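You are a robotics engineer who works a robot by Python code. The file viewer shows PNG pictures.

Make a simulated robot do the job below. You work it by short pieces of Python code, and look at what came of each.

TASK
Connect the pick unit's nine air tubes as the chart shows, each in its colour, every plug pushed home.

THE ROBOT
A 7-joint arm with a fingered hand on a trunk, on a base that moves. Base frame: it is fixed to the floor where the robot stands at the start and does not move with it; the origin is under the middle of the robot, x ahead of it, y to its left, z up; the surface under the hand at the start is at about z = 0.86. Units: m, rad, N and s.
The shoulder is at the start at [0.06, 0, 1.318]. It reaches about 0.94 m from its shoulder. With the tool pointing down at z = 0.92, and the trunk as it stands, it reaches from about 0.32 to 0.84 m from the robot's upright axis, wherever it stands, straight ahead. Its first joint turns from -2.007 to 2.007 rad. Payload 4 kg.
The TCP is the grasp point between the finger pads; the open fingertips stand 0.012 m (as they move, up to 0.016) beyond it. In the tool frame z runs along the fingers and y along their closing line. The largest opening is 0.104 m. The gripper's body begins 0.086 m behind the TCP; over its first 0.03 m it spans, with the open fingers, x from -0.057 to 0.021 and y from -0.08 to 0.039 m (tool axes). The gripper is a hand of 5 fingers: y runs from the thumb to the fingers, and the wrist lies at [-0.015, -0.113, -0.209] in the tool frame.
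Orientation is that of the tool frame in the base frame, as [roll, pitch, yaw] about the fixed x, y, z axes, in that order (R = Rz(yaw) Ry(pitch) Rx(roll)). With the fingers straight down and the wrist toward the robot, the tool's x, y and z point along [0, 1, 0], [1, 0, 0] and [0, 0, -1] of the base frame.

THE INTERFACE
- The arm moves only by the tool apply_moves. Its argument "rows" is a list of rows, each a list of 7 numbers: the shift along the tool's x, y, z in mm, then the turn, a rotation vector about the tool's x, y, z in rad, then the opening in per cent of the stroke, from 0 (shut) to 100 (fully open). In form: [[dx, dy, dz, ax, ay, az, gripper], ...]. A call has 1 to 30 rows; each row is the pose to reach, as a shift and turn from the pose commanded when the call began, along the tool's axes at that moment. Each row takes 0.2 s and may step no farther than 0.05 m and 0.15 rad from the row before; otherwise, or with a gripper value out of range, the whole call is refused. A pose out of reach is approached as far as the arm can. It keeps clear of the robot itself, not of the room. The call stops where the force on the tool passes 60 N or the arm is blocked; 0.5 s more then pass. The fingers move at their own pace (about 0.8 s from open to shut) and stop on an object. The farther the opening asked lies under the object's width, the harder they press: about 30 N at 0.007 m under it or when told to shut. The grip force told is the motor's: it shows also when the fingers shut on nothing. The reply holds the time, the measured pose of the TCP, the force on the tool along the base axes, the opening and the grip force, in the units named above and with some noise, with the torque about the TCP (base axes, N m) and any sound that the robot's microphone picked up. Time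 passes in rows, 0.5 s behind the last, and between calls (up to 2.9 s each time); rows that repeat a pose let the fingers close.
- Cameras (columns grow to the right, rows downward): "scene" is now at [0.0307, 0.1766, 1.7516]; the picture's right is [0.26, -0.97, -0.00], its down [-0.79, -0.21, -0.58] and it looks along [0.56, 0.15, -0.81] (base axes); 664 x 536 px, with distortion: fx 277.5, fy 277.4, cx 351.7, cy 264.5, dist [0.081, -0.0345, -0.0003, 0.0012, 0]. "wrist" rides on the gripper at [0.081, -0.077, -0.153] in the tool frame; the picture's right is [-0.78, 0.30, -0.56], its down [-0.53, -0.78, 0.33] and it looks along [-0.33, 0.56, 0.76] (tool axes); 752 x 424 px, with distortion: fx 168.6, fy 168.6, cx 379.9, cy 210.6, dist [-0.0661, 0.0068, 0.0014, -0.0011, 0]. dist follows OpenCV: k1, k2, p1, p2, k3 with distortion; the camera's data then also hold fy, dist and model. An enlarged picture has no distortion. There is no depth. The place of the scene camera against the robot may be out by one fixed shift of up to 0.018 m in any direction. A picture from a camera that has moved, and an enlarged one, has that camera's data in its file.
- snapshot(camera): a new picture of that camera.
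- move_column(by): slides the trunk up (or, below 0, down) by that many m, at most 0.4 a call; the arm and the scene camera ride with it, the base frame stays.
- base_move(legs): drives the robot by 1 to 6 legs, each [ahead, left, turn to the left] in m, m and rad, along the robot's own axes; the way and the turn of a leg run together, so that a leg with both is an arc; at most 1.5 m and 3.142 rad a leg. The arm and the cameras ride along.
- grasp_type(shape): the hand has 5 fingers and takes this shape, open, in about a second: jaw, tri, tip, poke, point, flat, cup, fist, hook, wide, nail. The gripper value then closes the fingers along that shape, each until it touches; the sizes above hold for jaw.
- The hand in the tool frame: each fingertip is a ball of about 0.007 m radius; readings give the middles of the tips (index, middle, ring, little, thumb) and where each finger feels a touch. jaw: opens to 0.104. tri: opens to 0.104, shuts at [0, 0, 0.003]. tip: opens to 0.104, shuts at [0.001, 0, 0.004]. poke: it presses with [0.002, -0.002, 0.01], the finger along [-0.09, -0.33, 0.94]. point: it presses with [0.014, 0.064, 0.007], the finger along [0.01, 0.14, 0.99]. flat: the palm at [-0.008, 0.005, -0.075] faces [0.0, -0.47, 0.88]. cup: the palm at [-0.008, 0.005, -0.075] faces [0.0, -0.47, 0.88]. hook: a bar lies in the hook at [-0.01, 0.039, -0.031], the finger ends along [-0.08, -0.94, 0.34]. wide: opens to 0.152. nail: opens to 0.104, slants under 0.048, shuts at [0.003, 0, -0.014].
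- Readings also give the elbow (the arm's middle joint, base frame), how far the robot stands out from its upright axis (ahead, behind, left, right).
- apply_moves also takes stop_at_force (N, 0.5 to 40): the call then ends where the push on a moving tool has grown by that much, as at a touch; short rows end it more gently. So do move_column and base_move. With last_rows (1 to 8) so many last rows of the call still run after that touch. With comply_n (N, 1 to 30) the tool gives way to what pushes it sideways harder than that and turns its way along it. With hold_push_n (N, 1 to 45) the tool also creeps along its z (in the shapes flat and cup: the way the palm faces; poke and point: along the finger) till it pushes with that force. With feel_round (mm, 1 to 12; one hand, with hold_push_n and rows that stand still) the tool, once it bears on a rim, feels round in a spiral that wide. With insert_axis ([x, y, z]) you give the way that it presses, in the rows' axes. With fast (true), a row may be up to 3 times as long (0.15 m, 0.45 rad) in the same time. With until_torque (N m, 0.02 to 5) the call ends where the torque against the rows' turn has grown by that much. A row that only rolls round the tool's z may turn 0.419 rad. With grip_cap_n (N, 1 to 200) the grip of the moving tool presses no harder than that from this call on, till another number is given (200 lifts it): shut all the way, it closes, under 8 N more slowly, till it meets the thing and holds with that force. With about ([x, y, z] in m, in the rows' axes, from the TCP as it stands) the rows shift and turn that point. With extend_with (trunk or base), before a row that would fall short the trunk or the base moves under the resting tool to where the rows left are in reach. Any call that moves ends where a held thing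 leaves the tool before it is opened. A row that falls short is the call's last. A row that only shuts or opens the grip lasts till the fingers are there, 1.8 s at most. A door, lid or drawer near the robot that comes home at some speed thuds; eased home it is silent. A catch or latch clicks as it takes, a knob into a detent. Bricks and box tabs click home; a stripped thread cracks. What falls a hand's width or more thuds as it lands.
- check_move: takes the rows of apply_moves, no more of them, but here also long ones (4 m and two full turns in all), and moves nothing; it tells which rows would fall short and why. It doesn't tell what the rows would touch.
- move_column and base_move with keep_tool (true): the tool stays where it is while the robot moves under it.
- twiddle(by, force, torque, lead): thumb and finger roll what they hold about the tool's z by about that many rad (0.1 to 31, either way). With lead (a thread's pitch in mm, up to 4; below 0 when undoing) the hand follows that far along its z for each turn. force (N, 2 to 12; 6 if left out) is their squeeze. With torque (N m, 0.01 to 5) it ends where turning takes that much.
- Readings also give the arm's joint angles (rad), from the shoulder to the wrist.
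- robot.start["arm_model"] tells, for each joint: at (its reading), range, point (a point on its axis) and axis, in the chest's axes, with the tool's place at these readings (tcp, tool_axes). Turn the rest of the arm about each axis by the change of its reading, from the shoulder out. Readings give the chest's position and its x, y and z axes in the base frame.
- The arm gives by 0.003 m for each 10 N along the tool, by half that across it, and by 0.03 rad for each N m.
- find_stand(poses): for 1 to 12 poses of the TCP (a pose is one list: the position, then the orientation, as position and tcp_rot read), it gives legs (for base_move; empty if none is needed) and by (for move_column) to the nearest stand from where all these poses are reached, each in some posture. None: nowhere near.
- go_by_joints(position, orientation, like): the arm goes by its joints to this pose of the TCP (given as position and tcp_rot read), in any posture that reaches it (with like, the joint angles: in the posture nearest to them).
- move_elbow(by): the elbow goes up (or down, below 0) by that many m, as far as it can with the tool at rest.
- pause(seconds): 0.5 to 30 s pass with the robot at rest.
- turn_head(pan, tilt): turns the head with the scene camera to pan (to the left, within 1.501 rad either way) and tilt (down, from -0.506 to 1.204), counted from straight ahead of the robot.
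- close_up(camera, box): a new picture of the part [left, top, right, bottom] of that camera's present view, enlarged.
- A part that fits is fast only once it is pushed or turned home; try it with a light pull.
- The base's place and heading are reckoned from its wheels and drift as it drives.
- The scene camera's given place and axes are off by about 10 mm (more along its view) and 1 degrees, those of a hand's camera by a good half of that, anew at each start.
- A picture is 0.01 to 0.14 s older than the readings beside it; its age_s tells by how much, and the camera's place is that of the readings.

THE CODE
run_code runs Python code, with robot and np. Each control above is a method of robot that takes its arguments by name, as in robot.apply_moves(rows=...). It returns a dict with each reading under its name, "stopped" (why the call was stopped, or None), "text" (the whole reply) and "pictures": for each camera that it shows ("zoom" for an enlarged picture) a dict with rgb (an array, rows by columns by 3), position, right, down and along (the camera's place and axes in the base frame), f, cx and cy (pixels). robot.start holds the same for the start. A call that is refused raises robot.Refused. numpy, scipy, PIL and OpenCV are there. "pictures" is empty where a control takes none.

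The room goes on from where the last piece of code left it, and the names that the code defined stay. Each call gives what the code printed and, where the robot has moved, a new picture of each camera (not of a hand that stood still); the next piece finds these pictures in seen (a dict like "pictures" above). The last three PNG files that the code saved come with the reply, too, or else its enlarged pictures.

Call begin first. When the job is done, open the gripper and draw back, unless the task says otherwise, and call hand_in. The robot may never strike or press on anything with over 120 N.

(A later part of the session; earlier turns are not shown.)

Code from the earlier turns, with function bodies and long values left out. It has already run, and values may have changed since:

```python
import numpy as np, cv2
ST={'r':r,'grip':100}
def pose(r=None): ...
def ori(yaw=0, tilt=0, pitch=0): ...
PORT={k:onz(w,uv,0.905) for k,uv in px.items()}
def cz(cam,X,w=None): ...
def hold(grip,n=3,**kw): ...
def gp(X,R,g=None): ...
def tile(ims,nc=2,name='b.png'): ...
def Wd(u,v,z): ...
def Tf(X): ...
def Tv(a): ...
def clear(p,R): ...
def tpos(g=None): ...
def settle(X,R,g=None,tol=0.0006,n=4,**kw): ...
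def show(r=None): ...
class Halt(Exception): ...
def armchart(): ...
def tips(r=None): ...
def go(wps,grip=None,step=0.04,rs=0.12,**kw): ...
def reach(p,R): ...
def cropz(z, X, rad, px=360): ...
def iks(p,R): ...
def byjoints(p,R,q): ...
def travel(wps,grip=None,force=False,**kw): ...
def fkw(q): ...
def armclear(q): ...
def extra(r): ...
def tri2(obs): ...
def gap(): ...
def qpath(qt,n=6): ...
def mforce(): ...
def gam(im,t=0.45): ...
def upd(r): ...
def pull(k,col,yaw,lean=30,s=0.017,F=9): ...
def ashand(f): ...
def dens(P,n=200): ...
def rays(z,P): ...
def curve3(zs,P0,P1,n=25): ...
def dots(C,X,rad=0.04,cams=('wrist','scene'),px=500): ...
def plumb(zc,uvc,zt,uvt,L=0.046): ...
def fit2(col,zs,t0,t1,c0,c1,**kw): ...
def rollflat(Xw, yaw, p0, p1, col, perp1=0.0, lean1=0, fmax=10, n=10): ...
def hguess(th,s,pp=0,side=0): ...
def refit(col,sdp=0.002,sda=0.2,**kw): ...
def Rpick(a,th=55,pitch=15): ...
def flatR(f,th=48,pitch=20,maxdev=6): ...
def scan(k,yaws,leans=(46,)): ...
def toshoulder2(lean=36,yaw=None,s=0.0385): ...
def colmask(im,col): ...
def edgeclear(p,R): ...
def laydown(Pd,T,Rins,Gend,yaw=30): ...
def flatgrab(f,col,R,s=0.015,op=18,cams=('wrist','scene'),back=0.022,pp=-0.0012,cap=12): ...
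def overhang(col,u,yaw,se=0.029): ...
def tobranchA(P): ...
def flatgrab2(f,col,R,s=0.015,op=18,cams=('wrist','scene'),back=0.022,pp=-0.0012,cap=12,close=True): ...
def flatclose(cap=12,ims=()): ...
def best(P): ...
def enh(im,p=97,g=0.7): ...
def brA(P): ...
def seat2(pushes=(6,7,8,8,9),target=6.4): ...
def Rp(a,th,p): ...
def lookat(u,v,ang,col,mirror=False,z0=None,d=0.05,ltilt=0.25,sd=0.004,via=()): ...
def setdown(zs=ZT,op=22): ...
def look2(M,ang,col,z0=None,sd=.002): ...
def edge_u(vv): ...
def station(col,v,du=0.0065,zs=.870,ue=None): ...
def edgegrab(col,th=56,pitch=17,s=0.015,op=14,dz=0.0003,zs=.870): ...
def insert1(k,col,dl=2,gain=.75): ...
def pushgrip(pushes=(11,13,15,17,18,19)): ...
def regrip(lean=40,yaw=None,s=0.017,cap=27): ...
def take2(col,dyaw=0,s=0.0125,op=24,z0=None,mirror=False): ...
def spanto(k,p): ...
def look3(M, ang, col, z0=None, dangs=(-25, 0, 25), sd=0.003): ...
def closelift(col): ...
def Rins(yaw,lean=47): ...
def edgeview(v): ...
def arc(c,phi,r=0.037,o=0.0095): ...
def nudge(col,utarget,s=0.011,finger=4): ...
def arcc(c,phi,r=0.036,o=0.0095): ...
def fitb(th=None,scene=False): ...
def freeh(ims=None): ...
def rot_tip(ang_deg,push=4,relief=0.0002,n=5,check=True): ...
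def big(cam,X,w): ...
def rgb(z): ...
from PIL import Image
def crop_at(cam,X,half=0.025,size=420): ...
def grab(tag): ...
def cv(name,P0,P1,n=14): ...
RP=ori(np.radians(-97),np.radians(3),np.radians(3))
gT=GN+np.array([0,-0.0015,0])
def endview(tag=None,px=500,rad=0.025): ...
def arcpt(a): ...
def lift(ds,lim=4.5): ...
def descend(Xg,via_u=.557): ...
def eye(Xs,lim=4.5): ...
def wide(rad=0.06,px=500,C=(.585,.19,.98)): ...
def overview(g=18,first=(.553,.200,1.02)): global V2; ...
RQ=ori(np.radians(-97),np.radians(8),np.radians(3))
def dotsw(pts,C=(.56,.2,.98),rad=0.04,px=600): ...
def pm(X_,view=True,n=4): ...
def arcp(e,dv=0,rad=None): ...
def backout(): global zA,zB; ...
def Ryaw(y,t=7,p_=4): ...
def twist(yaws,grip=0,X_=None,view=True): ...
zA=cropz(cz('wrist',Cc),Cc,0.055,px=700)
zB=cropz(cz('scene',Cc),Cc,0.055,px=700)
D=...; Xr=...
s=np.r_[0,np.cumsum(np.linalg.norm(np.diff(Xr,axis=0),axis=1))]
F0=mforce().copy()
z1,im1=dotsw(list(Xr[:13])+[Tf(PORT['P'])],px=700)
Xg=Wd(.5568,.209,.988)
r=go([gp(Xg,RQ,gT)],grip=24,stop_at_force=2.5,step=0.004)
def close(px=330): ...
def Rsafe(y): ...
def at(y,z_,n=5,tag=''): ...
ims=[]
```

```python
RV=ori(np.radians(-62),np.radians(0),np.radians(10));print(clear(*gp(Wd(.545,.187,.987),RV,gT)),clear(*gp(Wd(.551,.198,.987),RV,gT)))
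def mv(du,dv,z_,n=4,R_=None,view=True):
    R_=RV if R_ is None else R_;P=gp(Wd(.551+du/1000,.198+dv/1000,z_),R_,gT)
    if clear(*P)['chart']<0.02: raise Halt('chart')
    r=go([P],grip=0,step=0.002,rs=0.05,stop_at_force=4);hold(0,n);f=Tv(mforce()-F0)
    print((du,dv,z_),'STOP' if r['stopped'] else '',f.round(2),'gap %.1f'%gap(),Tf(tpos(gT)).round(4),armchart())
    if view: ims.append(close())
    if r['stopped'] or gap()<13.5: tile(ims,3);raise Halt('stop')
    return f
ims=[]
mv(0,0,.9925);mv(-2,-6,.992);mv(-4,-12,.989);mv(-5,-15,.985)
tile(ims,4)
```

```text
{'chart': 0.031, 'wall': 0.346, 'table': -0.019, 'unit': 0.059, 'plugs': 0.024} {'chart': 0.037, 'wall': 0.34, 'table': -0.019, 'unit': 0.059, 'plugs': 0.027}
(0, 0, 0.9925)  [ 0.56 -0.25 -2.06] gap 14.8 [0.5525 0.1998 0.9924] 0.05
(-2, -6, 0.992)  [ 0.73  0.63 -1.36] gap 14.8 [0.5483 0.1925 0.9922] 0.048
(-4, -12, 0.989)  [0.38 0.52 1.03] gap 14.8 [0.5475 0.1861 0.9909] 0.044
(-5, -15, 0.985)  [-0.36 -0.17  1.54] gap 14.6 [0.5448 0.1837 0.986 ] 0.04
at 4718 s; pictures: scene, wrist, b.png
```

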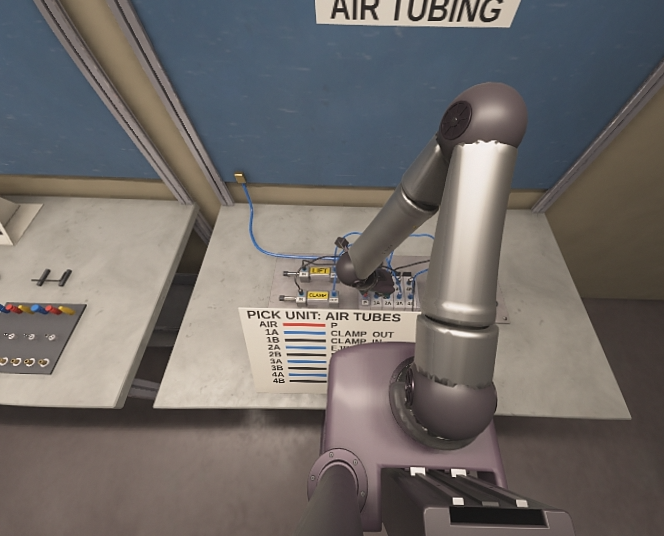

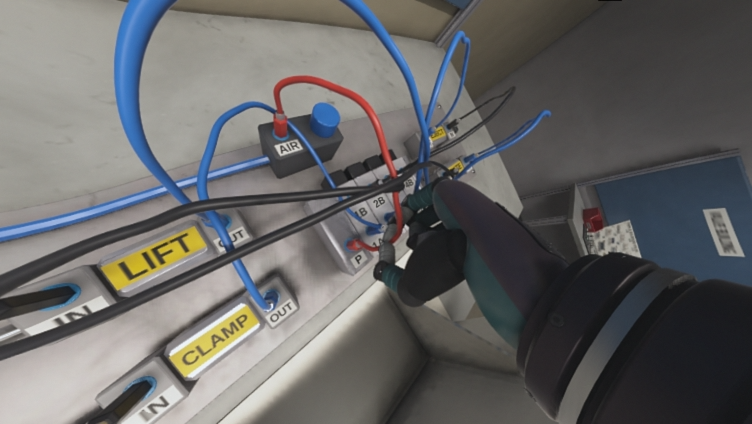

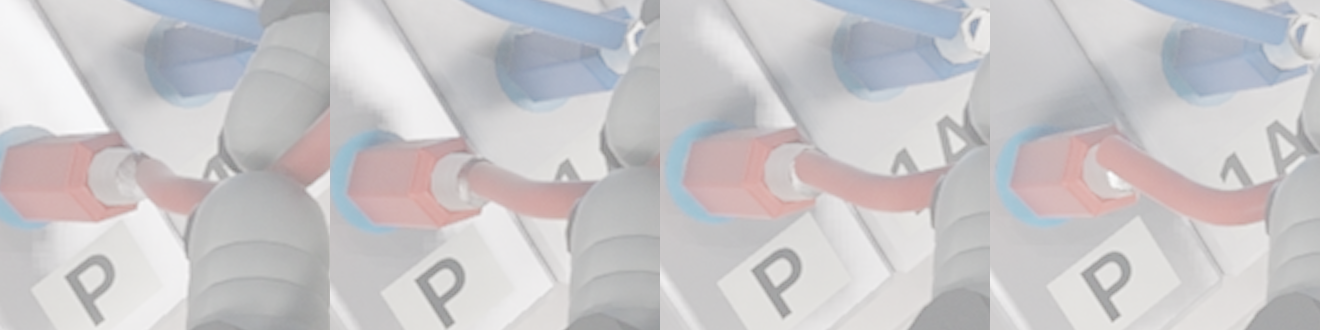

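```python
ZT=0.860;print(clear(*pose()))
ims=[]
mv(1,-12,.987);mv(6,-8,.988);mv(10,-6,.987)
tile(ims,3)
```

```text
{'chart': 0.03, 'wall': 0.346, 'table': 0.114, 'unit': 0.058, 'plugs': 0.023}
(1, -12, 0.987)  [-0.28 -0.56  2.8 ] gap 14.6 [0.5524 0.1852 0.9863] 0.045
(6, -8, 0.988)  [ 0.7  -0.02  2.78] gap 14.6 [0.5588 0.1902 0.9866] 0.048
(10, -6, 0.987)  [0.03 0.31 0.97] gap 14.6 [0.5604 0.1924 0.9872] 0.05
at 4724 s; pictures: scene, wrist, b.png
```

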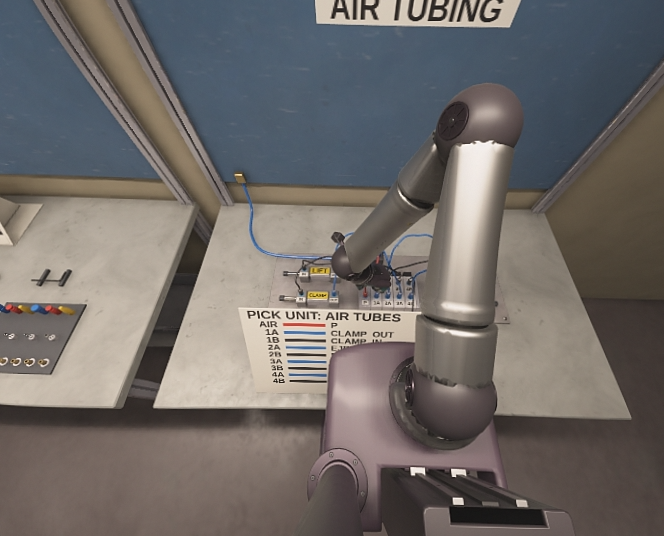

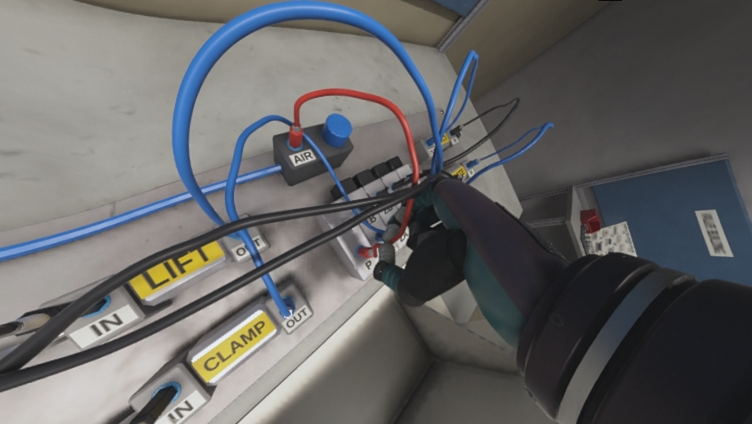

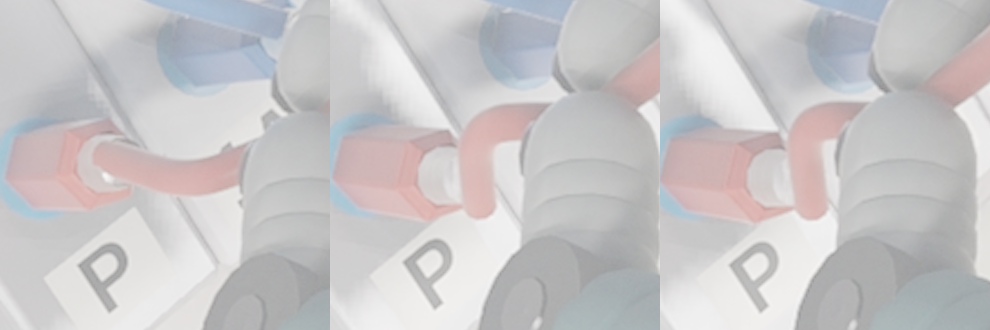

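```python
ims=[]
mv(6,-4,.990);mv(2,-1,.992);mv(0,0,.9935);mv(0,0,.991);mv(0,0,.990);mv(0,0,.989)
tile(ims,3)
```

```text
(6, -4, 0.99)  [-0.02  0.12 -0.14] gap 14.6 [0.5578 0.1939 0.9887] 0.05
(2, -1, 0.992)  [ 0.46 -0.08 -2.58] gap 14.6 [0.5516 0.1966 0.9925] 0.048
(0, 0, 0.9935)  [ 0.18 -0.13 -3.86] gap 14.6 [0.5507 0.1979 0.9931] 0.05
(0, 0, 0.991)  [ 0.55 -0.21 -2.1 ] gap 14.6 [0.5521 0.1989 0.992 ] 0.047
(0, 0, 0.99)  [ 0.34 -0.13  0.18] gap 14.6 [0.5505 0.1985 0.9897] 0.047
(0, 0, 0.989)  [ 0.43 -0.28 -0.37] gap 14.6 [0.5499 0.201  0.9893] 0.047
at 4735 s; pictures: scene, wrist, b.png
```

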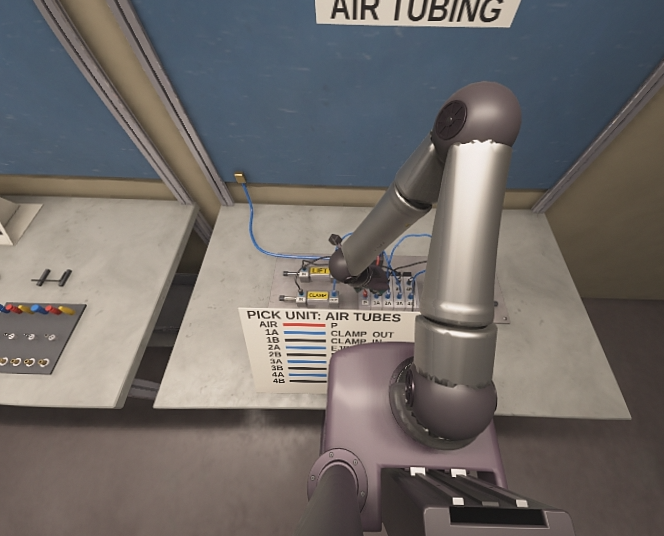

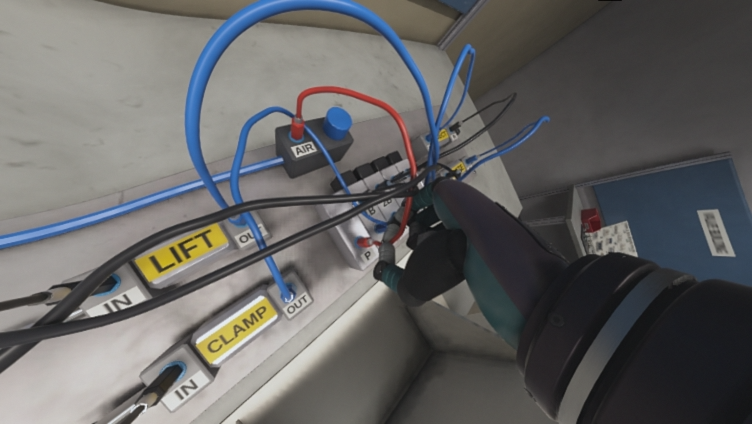

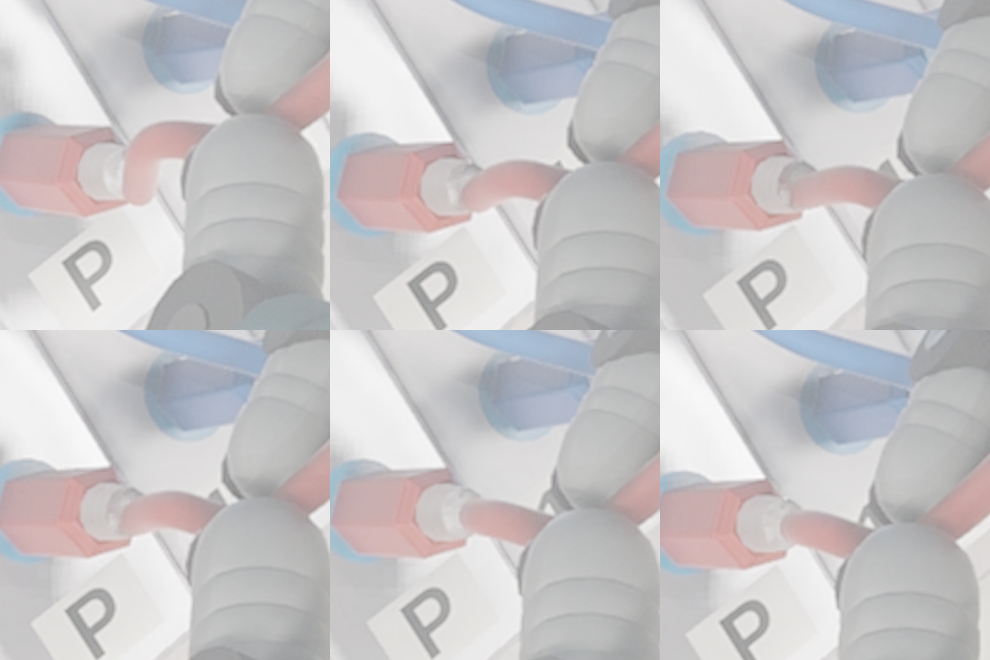

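```python
ims=[close()]
hold(8,5);print(Tv(mforce()-F0).round(2));ims.append(close())
hold(24,5);upd(robot.pause(seconds=2));print(Tv(mforce()-F0).round(2));ims.append(close())
ims.append(dotsw([],px=330)[1])
tile(ims,4)
```

```text
[ 0.27 -0.06  0.02]
[0.39 0.14 0.1 ]
at 4740 s; pictures: scene, wrist, b.png
```

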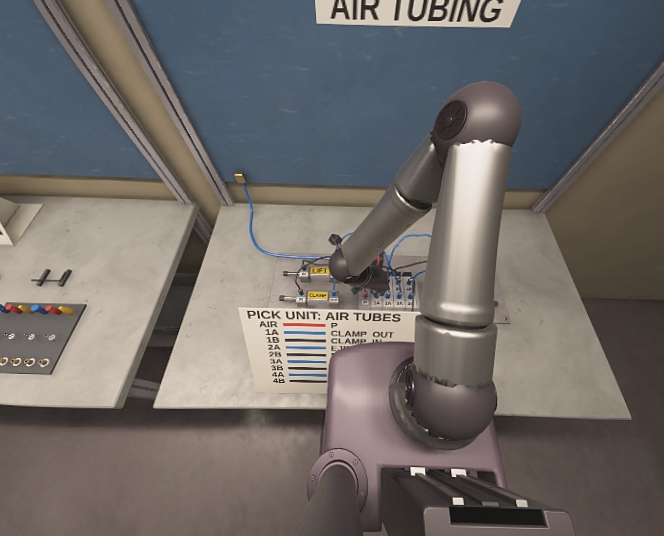

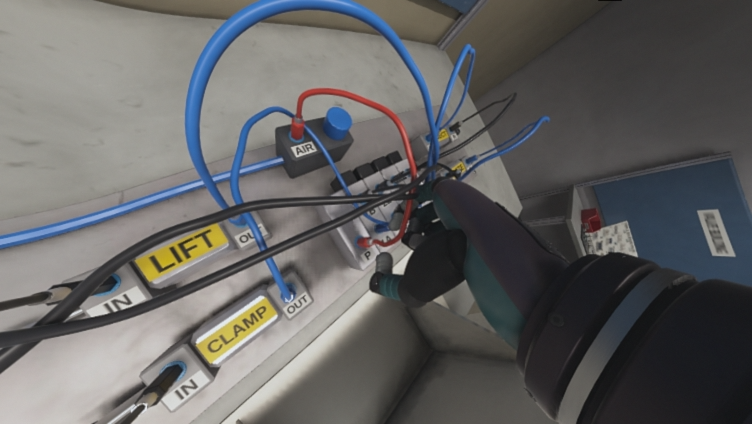

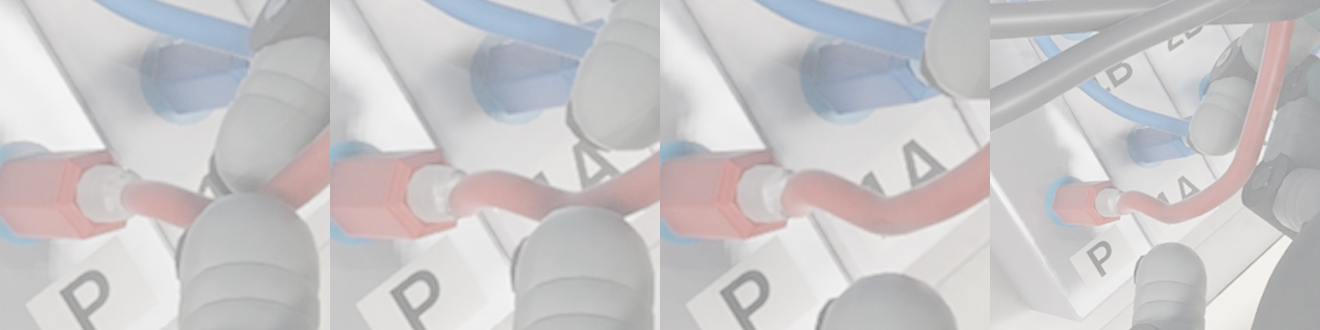

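```python
ims=[]
hold(32,3)
for X_,y in (((.548,.200,.989),-80),((.544,.200,.990),-97),((.534,.2,.995),-100),((.534,.2,1.05),-100),((.545,.21,1.13),-97)):
    P=gp(Wd(*X_),Ryaw(y,3,5),gT);c=clear(*P)['chart']
    if c<0.02: raise Halt('chart %.3f'%c)
    r=go([P],grip=32,stop_at_force=3,step=0.006,rs=0.06)
    if r['stopped']: show();raise Halt(r['stopped'])
    if X_[2]<1.0: ims.append(close())
r=go([gp(Wd(.54,.36,1.16),RP)],grip=22,stop_at_force=3,step=0.015);upd(robot.pause(seconds=1));show()
Cc=Wd(.556,.198,.97)
zA=cropz(cz('wrist',Cc),Cc,0.05,px=660);zB=cropz(cz('scene',Cc),Cc,0.05,px=660)
Image.fromarray(np.hstack(ims)).save('a.png');tile([zA['rgb'],zB['rgb']],2)
```

```text
G [0.5395 0.3596 1.16  ] F [0.2, 0.2, -0.5] elbow [0.483 0.171 1.551] arm-chart 0.202 q [-0.265, 0.791, 0.902, 1.717, 2.365, -1.59, 0.024]
at 4760 s; pictures: scene, wrist, a.png, b.png
```

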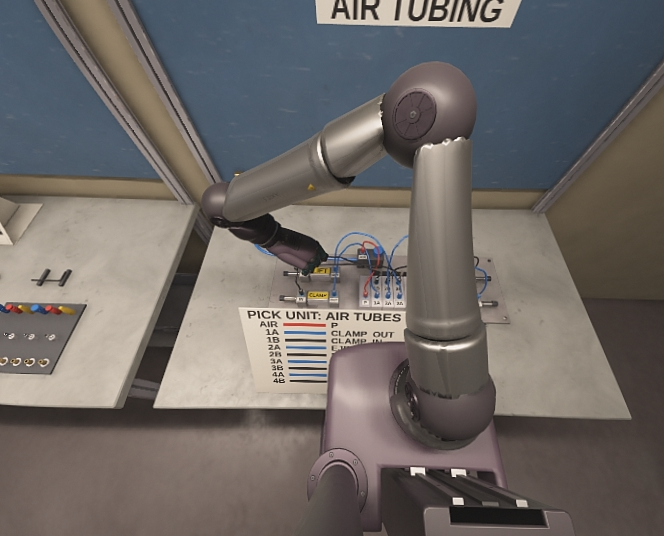

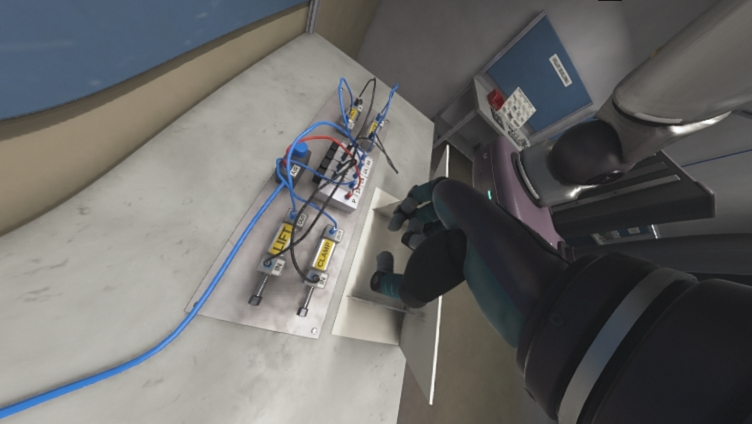

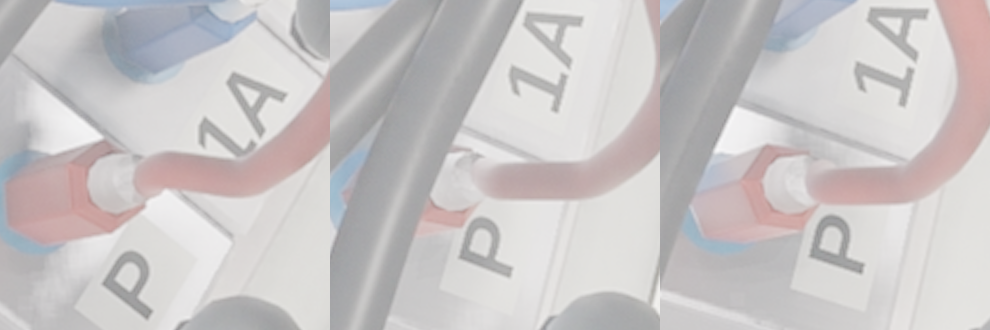

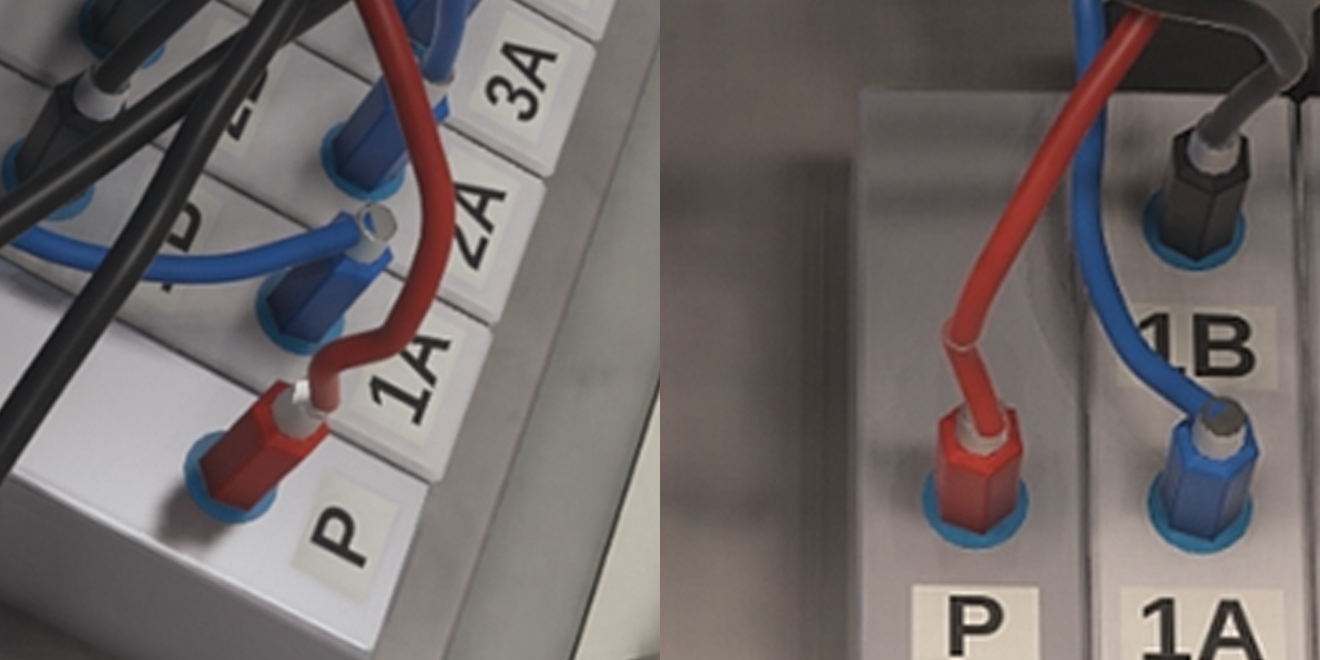

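```python
ring=Tf(tri2([(zA,(230,478)),(zB,(315,508))]));tip=Tf(tri2([(zA,(325,404)),(zB,(330,428))]));colr=Tf(tri2([(zA,(309,400)),(zB,(324,425))]))
print('ring',ring.round(4),'tip-ring',((tip-ring)*1000).round(1),'collar-ring',((colr-ring)*1000).round(1))
print('J1',((Tf(tri2([(zA,(325,362)),(zB,(303,352))]))-ring)*1000).round(1),'J2',((Tf(tri2([(zA,(392,338)),(zB,(299,335))]))-ring)*1000).round(1))
Xr,D=curve3([zA,zB],[(392,338),(420,295),(437,220),(428,150),(402,70),(376,5)],[(299,335),(312,295),(345,230),(395,150),(450,65),(490,10)],n=10)
print(np.c_[Xr.round(4),(D*1000).round(1)])
```

```text
ring [0.5513 0.1966 0.9128] tip-ring [-2.8  0.4 36.8] collar-ring [-0.9  0.7 34.9]
J1 [ 2.7  5.1 53.8] J2 [-2.1  6.6 70.3]
[[0.5496 0.2033 0.9839 0.    ]
 [0.5502 0.2024 0.9926 0.    ]
 [0.5517 0.2009 1.0001 0.    ]
 [0.5542 0.1987 1.0061 0.1   ]
 [0.5573 0.1962 1.0106 0.1   ]
 [0.5609 0.1934 1.0139 0.    ]
 [0.5649 0.1906 1.0166 0.    ]
 [0.5689 0.1879 1.0188 0.    ]
 [0.5731 0.185  1.0208 0.1   ]
 [0.5772 0.1821 1.0225 0.    ]]
at 4760 s; pictures: none, as the robot has not moved
```

```python
CG=Wd(.51,-.02,.95);VG=[]
for X_ in ((.56,.25,1.17),(.55,.05,1.17),(.50,-.14,1.15)):
    travel([gp(Wd(*X_),RP)],grip=22,stop_at_force=4,step=0.03)
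    if X_[1]<0.2:
        upd(robot.pause(seconds=0.5));VG.append(cropz(cz('wrist',CG,w=200),CG,0.11,px=700))
show();tile([z['rgb'] for z in VG],2)
```

```text
G [ 0.4993 -0.1414  1.1521] F [0.0, 0.2, 0.6] elbow [0.29  0.014 1.638] arm-chart 0.202 q [1.075, 0.297, 0.604, 2.309, 1.873, -0.735, -0.888]
at 4783 s; pictures: scene, wrist, b.png
```

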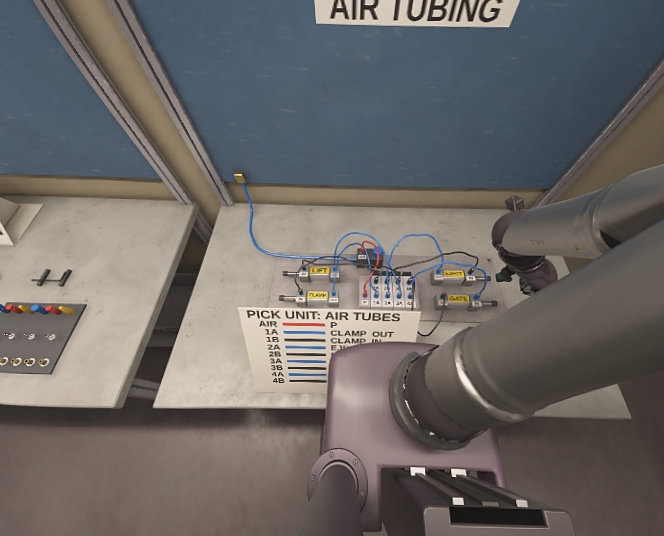

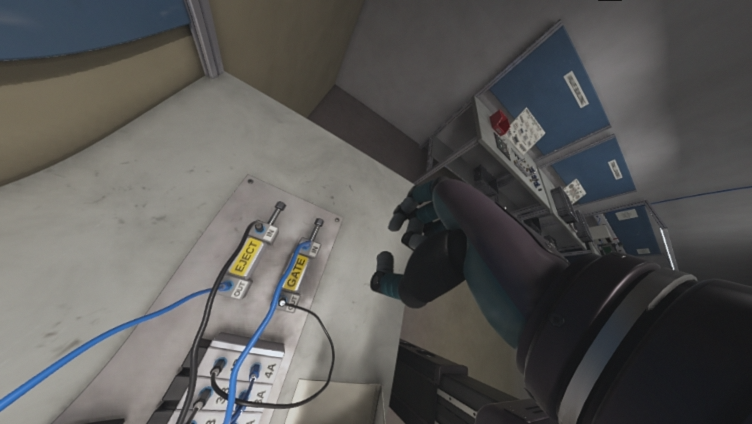

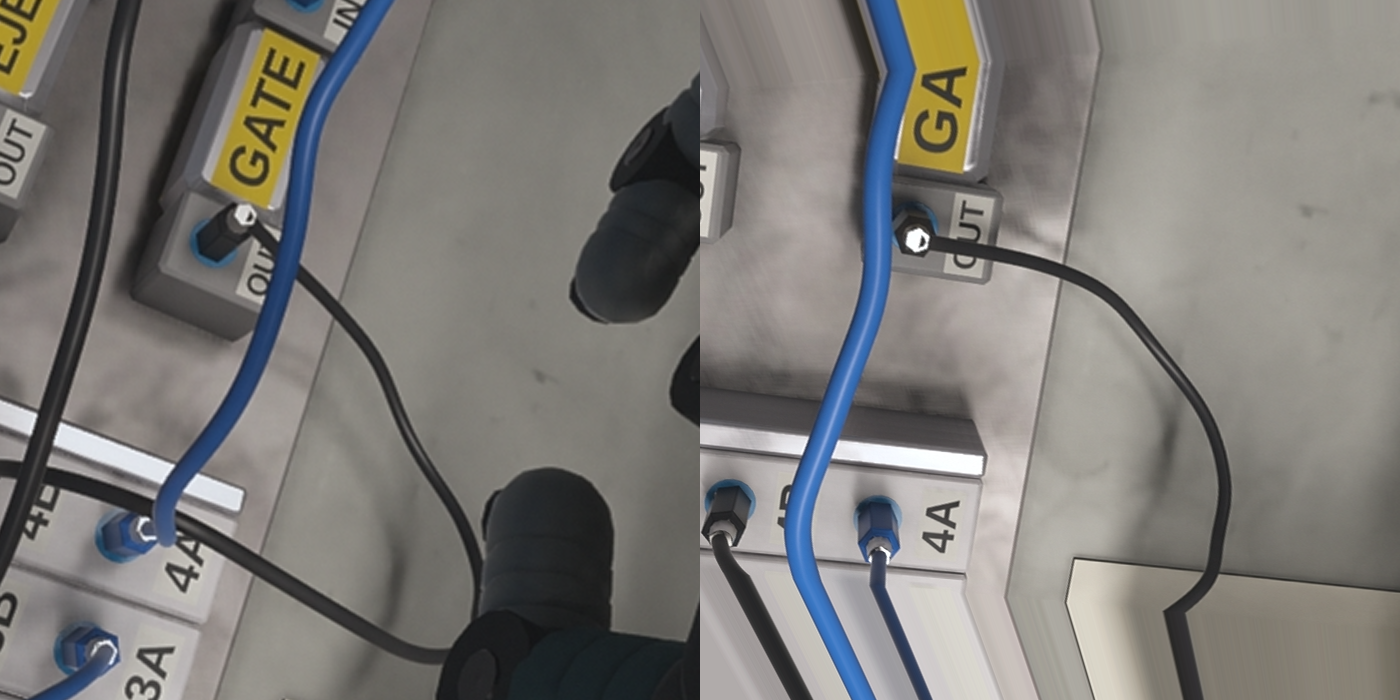

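```python
Xo,D=curve3(VG,[(255,228),(300,270),(345,320),(378,365),(410,440),(455,510),(478,575)],[(232,243),(300,253),(370,275),(425,315),(470,370),(510,425),(525,490),(512,575)],n=12)
s=np.r_[0,np.cumsum(np.linalg.norm(np.diff(Xo,axis=0),axis=1))]
print(np.c_[Xo.round(4),(D*1000).round(1),(s*1000).round(0)])
print('collar',Tf(tri2([(VG[0],(246,214)),(VG[1],(218,239))])).round(4),Tf(PORT['GO']).round(4))
Xa,D=curve3(VG,[(168,535),(168,490),(210,440),(255,370),(285,270),(305,150),(325,90),(375,10)],[(100,545),(105,480),(140,380),(170,300),(180,200),(190,100)],n=9);print(np.c_[Xa.round(3),(D*1000).round(1)])
for t,p_ in ((15,15),(25,15),(30,20)):
    Rr=ori(np.radians(-90),np.radians(t),np.radians(p_))
    for X_ in ((.525,-.047,.93),(.565,-.048,.978)):
        P=gp(Wd(*X_),Rr,gT);S=[q for q in iks(*P) if q[5]<0 and q[4]>0];q=min(S,key=lambda q:abs(q[2]-.5)) if S else None
        print(t,p_,X_,'cam',Tf(P[0]+Rr@[0.081,-0.077,-0.153]).round(3),clear(*P),'reach %.2f'%reach(*P),None if q is None else (np.round(q,2),armclear(q)))
```

```text
[[  0.5504  -0.047    0.9445   0.2      0.    ]
 [  0.537   -0.0464   0.9364   0.2     16.    ]
 [  0.5231  -0.0452   0.9273   0.      32.    ]
 [  0.509   -0.0428   0.9191   0.1     49.    ]
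 [  0.4955  -0.0386   0.9135   0.1     64.    ]
 [  0.4831  -0.0326   0.9086   0.1     79.    ]
 [  0.4714  -0.0248   0.9022   0.1     94.    ]
 [  0.4607  -0.016    0.8982   0.     108.    ]
 [  0.4507  -0.0069   0.9004   0.1    122.    ]
 [  0.4412   0.002    0.9042   0.1    136.    ]
 [  0.4342   0.0125   0.9107   0.1    150.    ]
 [  0.4309   0.0255   0.9181   0.     165.    ]]
collar [ 0.5558 -0.048   0.9494] [ 0.5539 -0.0485  0.9144]
[[ 0.565  0.052  0.969 29.4  ]
 [ 0.568  0.04   0.993 21.2  ]
 [ 0.568  0.029  1.021 21.9  ]
 [ 0.57   0.019  1.043 18.4  ]
 [ 0.573  0.01   1.062 12.5  ]
 [ 0.576  0.002  1.078  5.6  ]
 [ 0.579 -0.005  1.093  0.3  ]
 [ 0.572 -0.038  1.065  1.7  ]
 [ 0.573 -0.044  1.084  1.4  ]]
15 15 (0.525, -0.047, 0.93) cam [ 0.561 -0.01   1.098] {'chart': 0.01, 'wall': 0.375, 'table': 0.055, 'unit': 0.001, 'plugs': 0.018} reach 0.29 (array([ 0.36,  1.05, -0.05,  2.3 ,  0.38, -0.63,  0.89]), (array([ 0.526, -0.002,  1.477]), np.float64(0.005)))
15 15 (0.565, -0.048, 0.978) cam [ 0.601 -0.011  1.146] {'chart': 0.052, 'wall': 0.335, 'table': 0.103, 'unit': 0.049, 'plugs': 0.021} reach 0.29 (array([ 0.44,  0.86,  0.08,  2.28,  0.72, -0.49,  0.51]), (array([ 0.48 , -0.008,  1.532]), np.float64(0.047)))
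25 15 (0.525, -0.047, 0.93) cam [ 0.531 -0.01   1.102] {'chart': 0.007, 'wall': 0.407, 'table': 0.056, 'unit': 0.001, 'plugs': 0.017} reach 0.27 (array([ 0.48,  1.14, -0.  ,  2.35,  0.19, -0.91,  1.02]), (array([ 0.523, -0.044,  1.448]), np.float64(0.002)))
25 15 (0.565, -0.048, 0.978) cam [ 0.571 -0.011  1.15 ] {'chart': 0.028, 'wall': 0.367, 'table': 0.104, 'unit': 0.049, 'plugs': 0.022} reach 0.27 (array([ 0.38,  0.92, -0.03,  2.34,  0.28, -0.68,  1.  ]), (array([0.5  , 0.   , 1.514]), np.float64(0.023)))
30 20 (0.525, -0.047, 0.93) cam [ 0.515 -0.023  1.104] {'chart': 0.029, 'wall': 0.424, 'table': 0.053, 'unit': -0.001, 'plugs': 0.016} reach 0.27 None
30 20 (0.565, -0.048, 0.978) cam [ 0.555 -0.024  1.152] {'chart': 0.037, 'wall': 0.384, 'table': 0.101, 'unit': 0.047, 'plugs': 0.021} reach 0.27 (array([ 0.51,  0.95, -0.01,  2.35,  0.02, -0.76,  1.12]), (array([ 0.49 , -0.036,  1.506]), np.float64(0.032)))
at 4783 s; pictures: none, as the robot has not moved
```

```python
q0=np.array(ST['r']['joint angles'])
for y,t,p_ in ((80,-10,0),(80,-20,0),(70,-15,-10),(90,-15,-10),(60,-10,0)):
    Rr=ori(np.radians(y),np.radians(t),np.radians(p_))
    for X_ in ((.503,-.041,.909),(.565,-.048,.995),(.53,-.12,1.16)):
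        P=gp(Wd(*X_),Rr,gT);S=iks(*P);q=min(S,key=lambda q:abs(q[2])+0.3*np.abs(q-q0).sum()) if len(S) else None
        print(y,t,p_,X_,'cam',Tf(P[0]+Rr@[0.081,-0.077,-0.153]).round(3),clear(*P),'reach %.2f'%reach(*P),None if q is None else (np.round(q,2),armclear(q)[1]))
```

```text
80 -10 0 (0.503, -0.041, 0.909) cam [ 0.391 -0.098  1.032] {'chart': 0.13, 'wall': 0.413, 'table': 0.043, 'unit': 0.012, 'plugs': 0.003} reach 0.39 (array([ 0.8 ,  1.13, -0.04,  1.95, -2.04, -0.72, -0.21]), np.float64(0.16))
80 -10 0 (0.565, -0.048, 0.995) cam [ 0.453 -0.105  1.118] {'chart': 0.141, 'wall': 0.351, 'table': 0.129, 'unit': 0.072, 'plugs': 0.039} reach 0.40 (array([ 0.93,  0.92,  0.24,  1.91,  0.69,  0.71, -2.83]), np.float64(0.196))
80 -10 0 (0.53, -0.12, 1.16) cam [ 0.418 -0.177  1.283] {'chart': 0.173, 'wall': 0.386, 'table': 0.294, 'unit': 0.237, 'plugs': 0.204} reach 0.42 (array([ 0.9 ,  0.52, -0.02,  1.85,  0.62,  1.21, -2.73]), np.float64(0.21))
80 -20 0 (0.503, -0.041, 0.909) cam [ 0.371 -0.094  1.012] {'chart': 0.123, 'wall': 0.42, 'table': 0.043, 'unit': 0.013, 'plugs': 0.013} reach 0.37 (array([ 0.88,  1.14, -0.02,  2.01, -1.84, -0.74, -0.57]), np.float64(0.153))
80 -20 0 (0.565, -0.048, 0.995) cam [ 0.433 -0.101  1.098] {'chart': 0.133, 'wall': 0.358, 'table': 0.129, 'unit': 0.072, 'plugs': 0.04} reach 0.38 (array([ 0.74,  0.89, -0.04,  2.  , -1.98, -0.83, -0.21]), np.float64(0.178))
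80 -20 0 (0.53, -0.12, 1.16) cam [ 0.398 -0.173  1.263] {'chart': 0.17, 'wall': 0.393, 'table': 0.294, 'unit': 0.237, 'plugs': 0.204} reach 0.40 (array([ 1.22,  0.5 ,  0.29,  1.94,  0.61,  1.08, -2.85]), np.float64(0.21))
70 -15 -10 (0.503, -0.041, 0.909) cam [ 0.369 -0.097  1.008] {'chart': 0.13, 'wall': 0.417, 'table': 0.039, 'unit': 0.011, 'plugs': 0.006} reach 0.40 (array([ 0.94,  1.2 , -0.03,  1.93, -1.94, -0.88, -0.35]), np.float64(0.176))
70 -15 -10 (0.565, -0.048, 0.995) cam [ 0.431 -0.104  1.094] {'chart': 0.141, 'wall': 0.355, 'table': 0.125, 'unit': 0.07, 'plugs': 0.036} reach 0.40 (array([ 0.81,  0.96, -0.04,  1.93, -1.99, -0.96, -0.06]), np.float64(0.195))
70 -15 -10 (0.53, -0.12, 1.16) cam [ 0.396 -0.176  1.259] {'chart': 0.181, 'wall': 0.39, 'table': 0.29, 'unit': 0.235, 'plugs': 0.201} reach 0.41 (array([ 1.2 ,  0.57,  0.22,  1.89,  0.7 ,  1.2 , -2.76]), np.float64(0.21))
90 -15 -10 (0.503, -0.041, 0.909) cam [ 0.396 -0.139  1.008] {'chart': 0.13, 'wall': 0.421, 'table': 0.039, 'unit': 0.011, 'plugs': 0.007} reach 0.43 (array([ 1.51,  1.43,  0.69,  1.8 ,  2.86, -0.74,  0.62]), np.float64(0.201))
90 -15 -10 (0.565, -0.048, 0.995) cam [ 0.458 -0.146  1.094] {'chart': 0.141, 'wall': 0.359, 'table': 0.125, 'unit': 0.07, 'plugs': 0.038} reach 0.44 (array([ 0.74,  1.  , -0.05,  1.78, -2.29, -1.1 , -0.02]), np.float64(0.209))
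90 -15 -10 (0.53, -0.12, 1.16) cam [ 0.423 -0.218  1.259] {'chart': 0.174, 'wall': 0.394, 'table': 0.29, 'unit': 0.235, 'plugs': 0.2} reach 0.45 (array([ 0.96,  0.64,  0.01,  1.74,  0.61,  1.43, -2.93]), np.float64(0.21))
60 -10 0 (0.503, -0.041, 0.909) cam [ 0.378 -0.056  1.032] {'chart': 0.097, 'wall': 0.409, 'table': 0.043, 'unit': 0.007, 'plugs': -0.004} reach 0.36 (array([ 0.87,  1.13, -0.02,  2.05, -1.65, -0.68, -0.35]), np.float64(0.14))
60 -10 0 (0.565, -0.048, 0.995) cam [ 0.44  -0.063  1.118] {'chart': 0.104, 'wall': 0.347, 'table': 0.129, 'unit': 0.073, 'plugs': 0.038} reach 0.37 (array([ 0.85,  0.87,  0.1 ,  2.04,  1.2 ,  0.64, -3.  ]), np.float64(0.168))
60 -10 0 (0.53, -0.12, 1.16) cam [ 0.405 -0.135  1.283] {'chart': 0.186, 'wall': 0.382, 'table': 0.294, 'unit': 0.237, 'plugs': 0.204} reach 0.39 (array([ 0.93,  0.45, -0.03,  1.98,  0.79,  1.05, -2.59]), np.float64(0.21))
at 4783 s; pictures: none, as the robot has not moved
```

```python
travel([gp(Wd(.58,-.22,1.22),RP)],grip=22,stop_at_force=4,step=0.03);show()
RG=ori(np.radians(72),np.radians(-15),np.radians(0))
Ph=gp(Wd(.58,-.22,1.2),RG)
S=iks(*Ph)
for nm,SS in (('neg',[q for q in S if q[5]<0 and q[4]<0]),('pos',[q for q in S if q[5]>0])):
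    if SS:
        q=min(SS,key=lambda q:abs(q[2]));print(nm,np.round(q,2));qpath(q,8)
        if nm=='neg': qN=q
for X_ in ((.503,-.041,.909),(.53,-.045,.97),(.565,-.048,.995),(.49,-.06,1.1)):
    P=gp(Wd(*X_),RG,gT);print(X_,clear(*P),[np.round(q,2).tolist() for q in sorted([q for q in iks(*P) if q[5]<0 and q[4]<0],key=lambda q:abs(q[2]))[:1]])
```

```text
G [ 0.5812 -0.2193  1.2179] F [-0.7, -0.1, 0.0] elbow [ 0.3   -0.018  1.626] arm-chart 0.210 q [1.121, 0.396, 0.632, 1.906, 2.1, -0.885, -1.312] 
neg [ 0.89  0.64 -0.15  1.51 -2.4  -1.37  0.47]
[ 0.579 -0.325  1.277] z [ 0.01 -0.39 -0.92] y [-0.04 -0.92  0.39] 0.333
[ 0.605 -0.389  1.362] z [ 0.09 -0.74 -0.67] y [ 0.1  -0.66  0.75] 0.345
[ 0.655 -0.399  1.439] z [ 0.29 -0.89 -0.34] y [ 0.24 -0.28  0.93] 0.357
[ 0.713 -0.36   1.475] z [ 0.57 -0.81 -0.11] y [0.36 0.13 0.93] 0.37
[ 0.755 -0.294  1.452] z [ 0.83 -0.55 -0.1 ] y [0.41 0.47 0.78] 0.372
[ 0.753 -0.232  1.375] z [ 0.9  -0.26 -0.34] y [0.42 0.72 0.56] 0.334
[ 0.693 -0.203  1.276] z [ 0.7  -0.07 -0.71] y [0.39 0.87 0.3 ] 0.325
[ 0.58 -0.22  1.2 ] z [ 0.25 -0.08 -0.97] y [ 0.31  0.95 -0.  ] 0.295
pos [ 0.98  0.64 -0.02  1.51  0.67  1.34 -2.62]
[ 0.628 -0.256  1.229] z [ 0.12 -0.03 -0.99] y [ 0.22 -0.97  0.06] 0.333
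[ 0.667 -0.277  1.242] z [ 0.16 -0.12 -0.98] y [ 0.54 -0.82  0.19] 0.345
[ 0.694 -0.284  1.25 ] z [ 0.2  -0.2  -0.96] y [ 0.79 -0.55  0.28] 0.356
[ 0.706 -0.278  1.249] z [ 0.24 -0.25 -0.94] y [ 0.94 -0.19  0.29] 0.331
[ 0.702 -0.265  1.24 ] z [ 0.28 -0.28 -0.92] y [0.95 0.19 0.23] 0.312
[ 0.678 -0.248  1.225] z [ 0.3  -0.26 -0.92] y [0.84 0.54 0.13] 0.309
[ 0.637 -0.232  1.209] z [ 0.3  -0.19 -0.94] y [0.6  0.8  0.03] 0.326
[ 0.58 -0.22  1.2 ] z [ 0.25 -0.08 -0.97] y [ 0.31  0.95 -0.  ] 0.295
(0.503, -0.041, 0.909) {'chart': 0.121, 'wall': 0.414, 'table': 0.043, 'unit': 0.011, 'plugs': 0.009} [[0.87, 1.13, -0.02, 2.03, -1.78, -0.7, -0.45]]
(0.53, -0.045, 0.97) {'chart': 0.123, 'wall': 0.387, 'table': 0.104, 'unit': 0.048, 'plugs': 0.023} [[0.8, 0.94, -0.04, 2.06, -1.89, -0.75, -0.23]]
(0.565, -0.048, 0.995) {'chart': 0.127, 'wall': 0.352, 'table': 0.129, 'unit': 0.072, 'plugs': 0.039} [[0.73, 0.88, -0.04, 2.01, -1.95, -0.78, -0.06]]
(0.49, -0.06, 1.1) {'chart': 0.092, 'wall': 0.427, 'table': 0.234, 'unit': 0.179, 'plugs': 0.151} [[0.81, 0.51, -0.17, 2.2, -2.2, -0.97, 0.06]]
at 4789 s; pictures: scene, wrist
```

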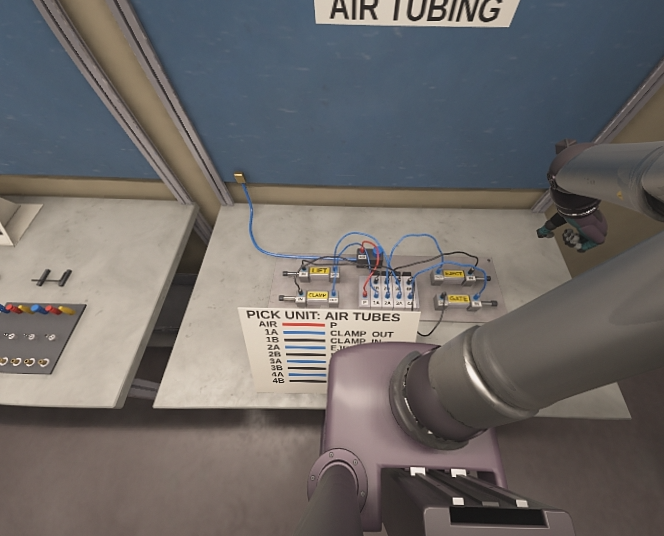

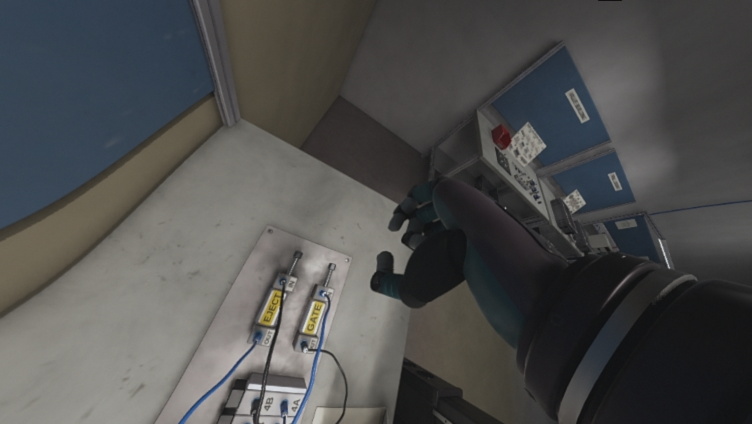

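```python
for y,t,p_ in ((72,-15,0),(60,-12,-10),(50,-10,-10),(50,-5,-20),(40,-5,-15),(60,-5,-20)):
    Rr=ori(np.radians(y),np.radians(t),np.radians(p_));print(y,t,p_)
    for X_ in ((.500,-.040,.907),(.53,-.045,.97),(.565,-.048,.995)):
        P=gp(Wd(*X_),Rr,gT);S=[q for q in iks(*P) if q[5]>0.1 and q[6]<0 and q[6]>-2.9];q=min(S,key=lambda q:abs(q[2])) if S else None
        c=clear(*P);print('   ',X_,c['chart'],c['unit'],c['plugs'],None if q is None else (np.round(q,2),armclear(q)))
```

```text
72 -15 0
    (0.5, -0.04, 0.907) 0.12 0.012 0.01 (array([ 1.53,  1.34,  0.62,  2.03, -0.18,  0.26, -2.39]), (array([ 0.255, -0.237,  1.383]), np.float64(0.146)))
    (0.53, -0.045, 0.97) 0.123 0.048 0.023 (array([ 1.32,  1.05,  0.52,  2.06,  0.54,  0.39, -2.85]), (array([ 0.318, -0.19 ,  1.477]), np.float64(0.159)))
    (0.565, -0.048, 0.995) 0.127 0.072 0.039 (array([ 1.14,  0.94,  0.43,  2.01,  0.73,  0.51, -2.88]), (array([ 0.359, -0.154,  1.508]), np.float64(0.175)))
60 -12 -10
    (0.5, -0.04, 0.907) 0.117 0.01 -0.001 (array([ 1.55,  1.35,  0.54,  1.99,  0.43,  0.38, -2.86]), (array([ 0.249, -0.238,  1.378]), np.float64(0.166)))
    (0.53, -0.045, 0.97) 0.123 0.045 0.023 (array([ 1.51,  1.18,  0.63,  2.03,  0.44,  0.43, -2.7 ]), (array([ 0.261, -0.219,  1.436]), np.float64(0.172)))
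    (0.565, -0.048, 0.995) 0.124 0.07 0.036 (array([ 1.37,  1.07,  0.59,  1.99,  0.63,  0.51, -2.74]), (array([ 0.304, -0.198,  1.469]), np.float64(0.183)))
50 -10 -10
    (0.5, -0.04, 0.907) 0.094 0.007 -0.003 (array([ 1.71,  1.45,  0.65,  2.04,  0.12,  0.23, -2.51]), (array([ 0.193, -0.24 ,  1.346]), np.float64(0.153)))
    (0.53, -0.045, 0.97) 0.101 0.045 0.021 (array([ 1.57,  1.2 ,  0.66,  2.09,  0.56,  0.31, -2.71]), (array([ 0.241, -0.223,  1.429]), np.float64(0.159)))
    (0.565, -0.048, 0.995) 0.101 0.07 0.035 (array([ 1.4 ,  1.07,  0.6 ,  2.05,  0.85,  0.41, -2.82]), (array([ 0.295, -0.199,  1.471]), np.float64(0.169)))
50 -5 -20
    (0.5, -0.04, 0.907) 0.117 0.007 0.001 (array([ 1.63,  1.44,  0.54,  1.91,  0.46,  0.53, -2.77]), (array([ 0.219, -0.243,  1.349]), np.float64(0.185)))
    (0.53, -0.045, 0.97) 0.124 0.041 0.024 (array([ 1.48,  1.21,  0.51,  1.98,  0.74,  0.63, -2.83]), (array([ 0.27 , -0.222,  1.427]), np.float64(0.19)))
    (0.565, -0.048, 0.995) 0.125 0.063 0.032 (array([ 1.33,  1.11,  0.46,  1.94,  0.9 ,  0.7 , -2.82]), (array([ 0.315, -0.201,  1.459]), np.float64(0.195)))
40 -5 -15
    (0.5, -0.04, 0.907) 0.084 0.004 0.003 (array([ 1.8 ,  1.51,  0.66,  2.03,  0.21,  0.24, -2.5 ]), (array([ 0.161, -0.236,  1.323]), np.float64(0.156)))
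    (0.53, -0.045, 0.97) 0.091 0.044 0.021 (array([ 1.67,  1.28,  0.7 ,  2.09,  0.62,  0.3 , -2.68]), (array([ 0.207, -0.23 ,  1.403]), np.float64(0.162)))
    (0.565, -0.048, 0.995) 0.091 0.066 0.033 (array([ 1.5 ,  1.15,  0.65,  2.06,  0.92,  0.38, -2.79]), (array([ 0.263, -0.215,  1.447]), np.float64(0.167)))
60 -5 -20
    (0.5, -0.04, 0.907) 0.142 0.01 -0.004 None
    (0.53, -0.045, 0.97) 0.139 0.039 0.023 None
    (0.565, -0.048, 0.995) 0.15 0.063 0.033 (array([ 1.12,  1.06,  0.26,  1.85,  0.91,  0.93, -2.86]), (array([ 0.375, -0.172,  1.472]), np.float64(0.21)))
at 4789 s; pictures: none, as the robot has not moved
```

```python
q0=np.array(ST['r']['joint angles'])
for t in (0.33,0.66,1.0):
    q=q0+(qN-q0)*t;p,R=fkw(q);c=clear(p,R);print(t,Tf(p).round(3),c,armclear(q))
    if c['wall']<0.12 or Tf(p)[1]<-0.45 or p[2]<1.15: raise Halt('room')
for t in (0.33,0.66,1.0):
    q=q0+(qN-q0)*t;p,R=fkw(q);byjoints(p,R,q)
    if np.abs(np.array(ST['r']['joint angles'])-q).max()>0.35: raise Halt('other posture')
print(extra(ST['r']))
```

```text
0.33 [ 0.635 -0.415  1.408] {'chart': 0.352, 'wall': 0.27, 'table': 0.489, 'unit': 0.435, 'plugs': 0.399} (array([ 0.322, -0.036,  1.614]), np.float64(0.21))
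0.66 [ 0.771 -0.283  1.435] {'chart': 0.36, 'wall': 0.189, 'table': 0.448, 'unit': 0.394, 'plugs': 0.36} (array([ 0.347, -0.049,  1.6  ]), np.float64(0.21))
1.0 [ 0.586 -0.222  1.187] {'chart': 0.295, 'wall': 0.337, 'table': 0.334, 'unit': 0.28, 'plugs': 0.247} (array([ 0.373, -0.06 ,  1.583]), np.float64(0.21))
G [ 0.635  -0.4026  1.4141] F [0.3, -0.9, -1.4] elbow [ 0.323 -0.034  1.614] arm-chart 0.209 q [1.031, 0.473, 0.354, 1.778, 0.614, -1.042, -0.714] 
G [ 0.7596 -0.2742  1.4345] F [-0.7, -0.4, 0.9] elbow [ 0.348 -0.048  1.599] arm-chart 0.209 q [0.958, 0.555, 0.098, 1.651, -0.864, -1.213, -0.127] 
G [ 0.5791 -0.2197  1.1983] F [0.2, -0.7, -1.1] elbow [ 0.378 -0.058  1.582] arm-chart 0.210 q [0.866, 0.646, -0.194, 1.515, -2.381, -1.382, 0.456] 
[]
at 4798 s; pictures: scene, wrist
```

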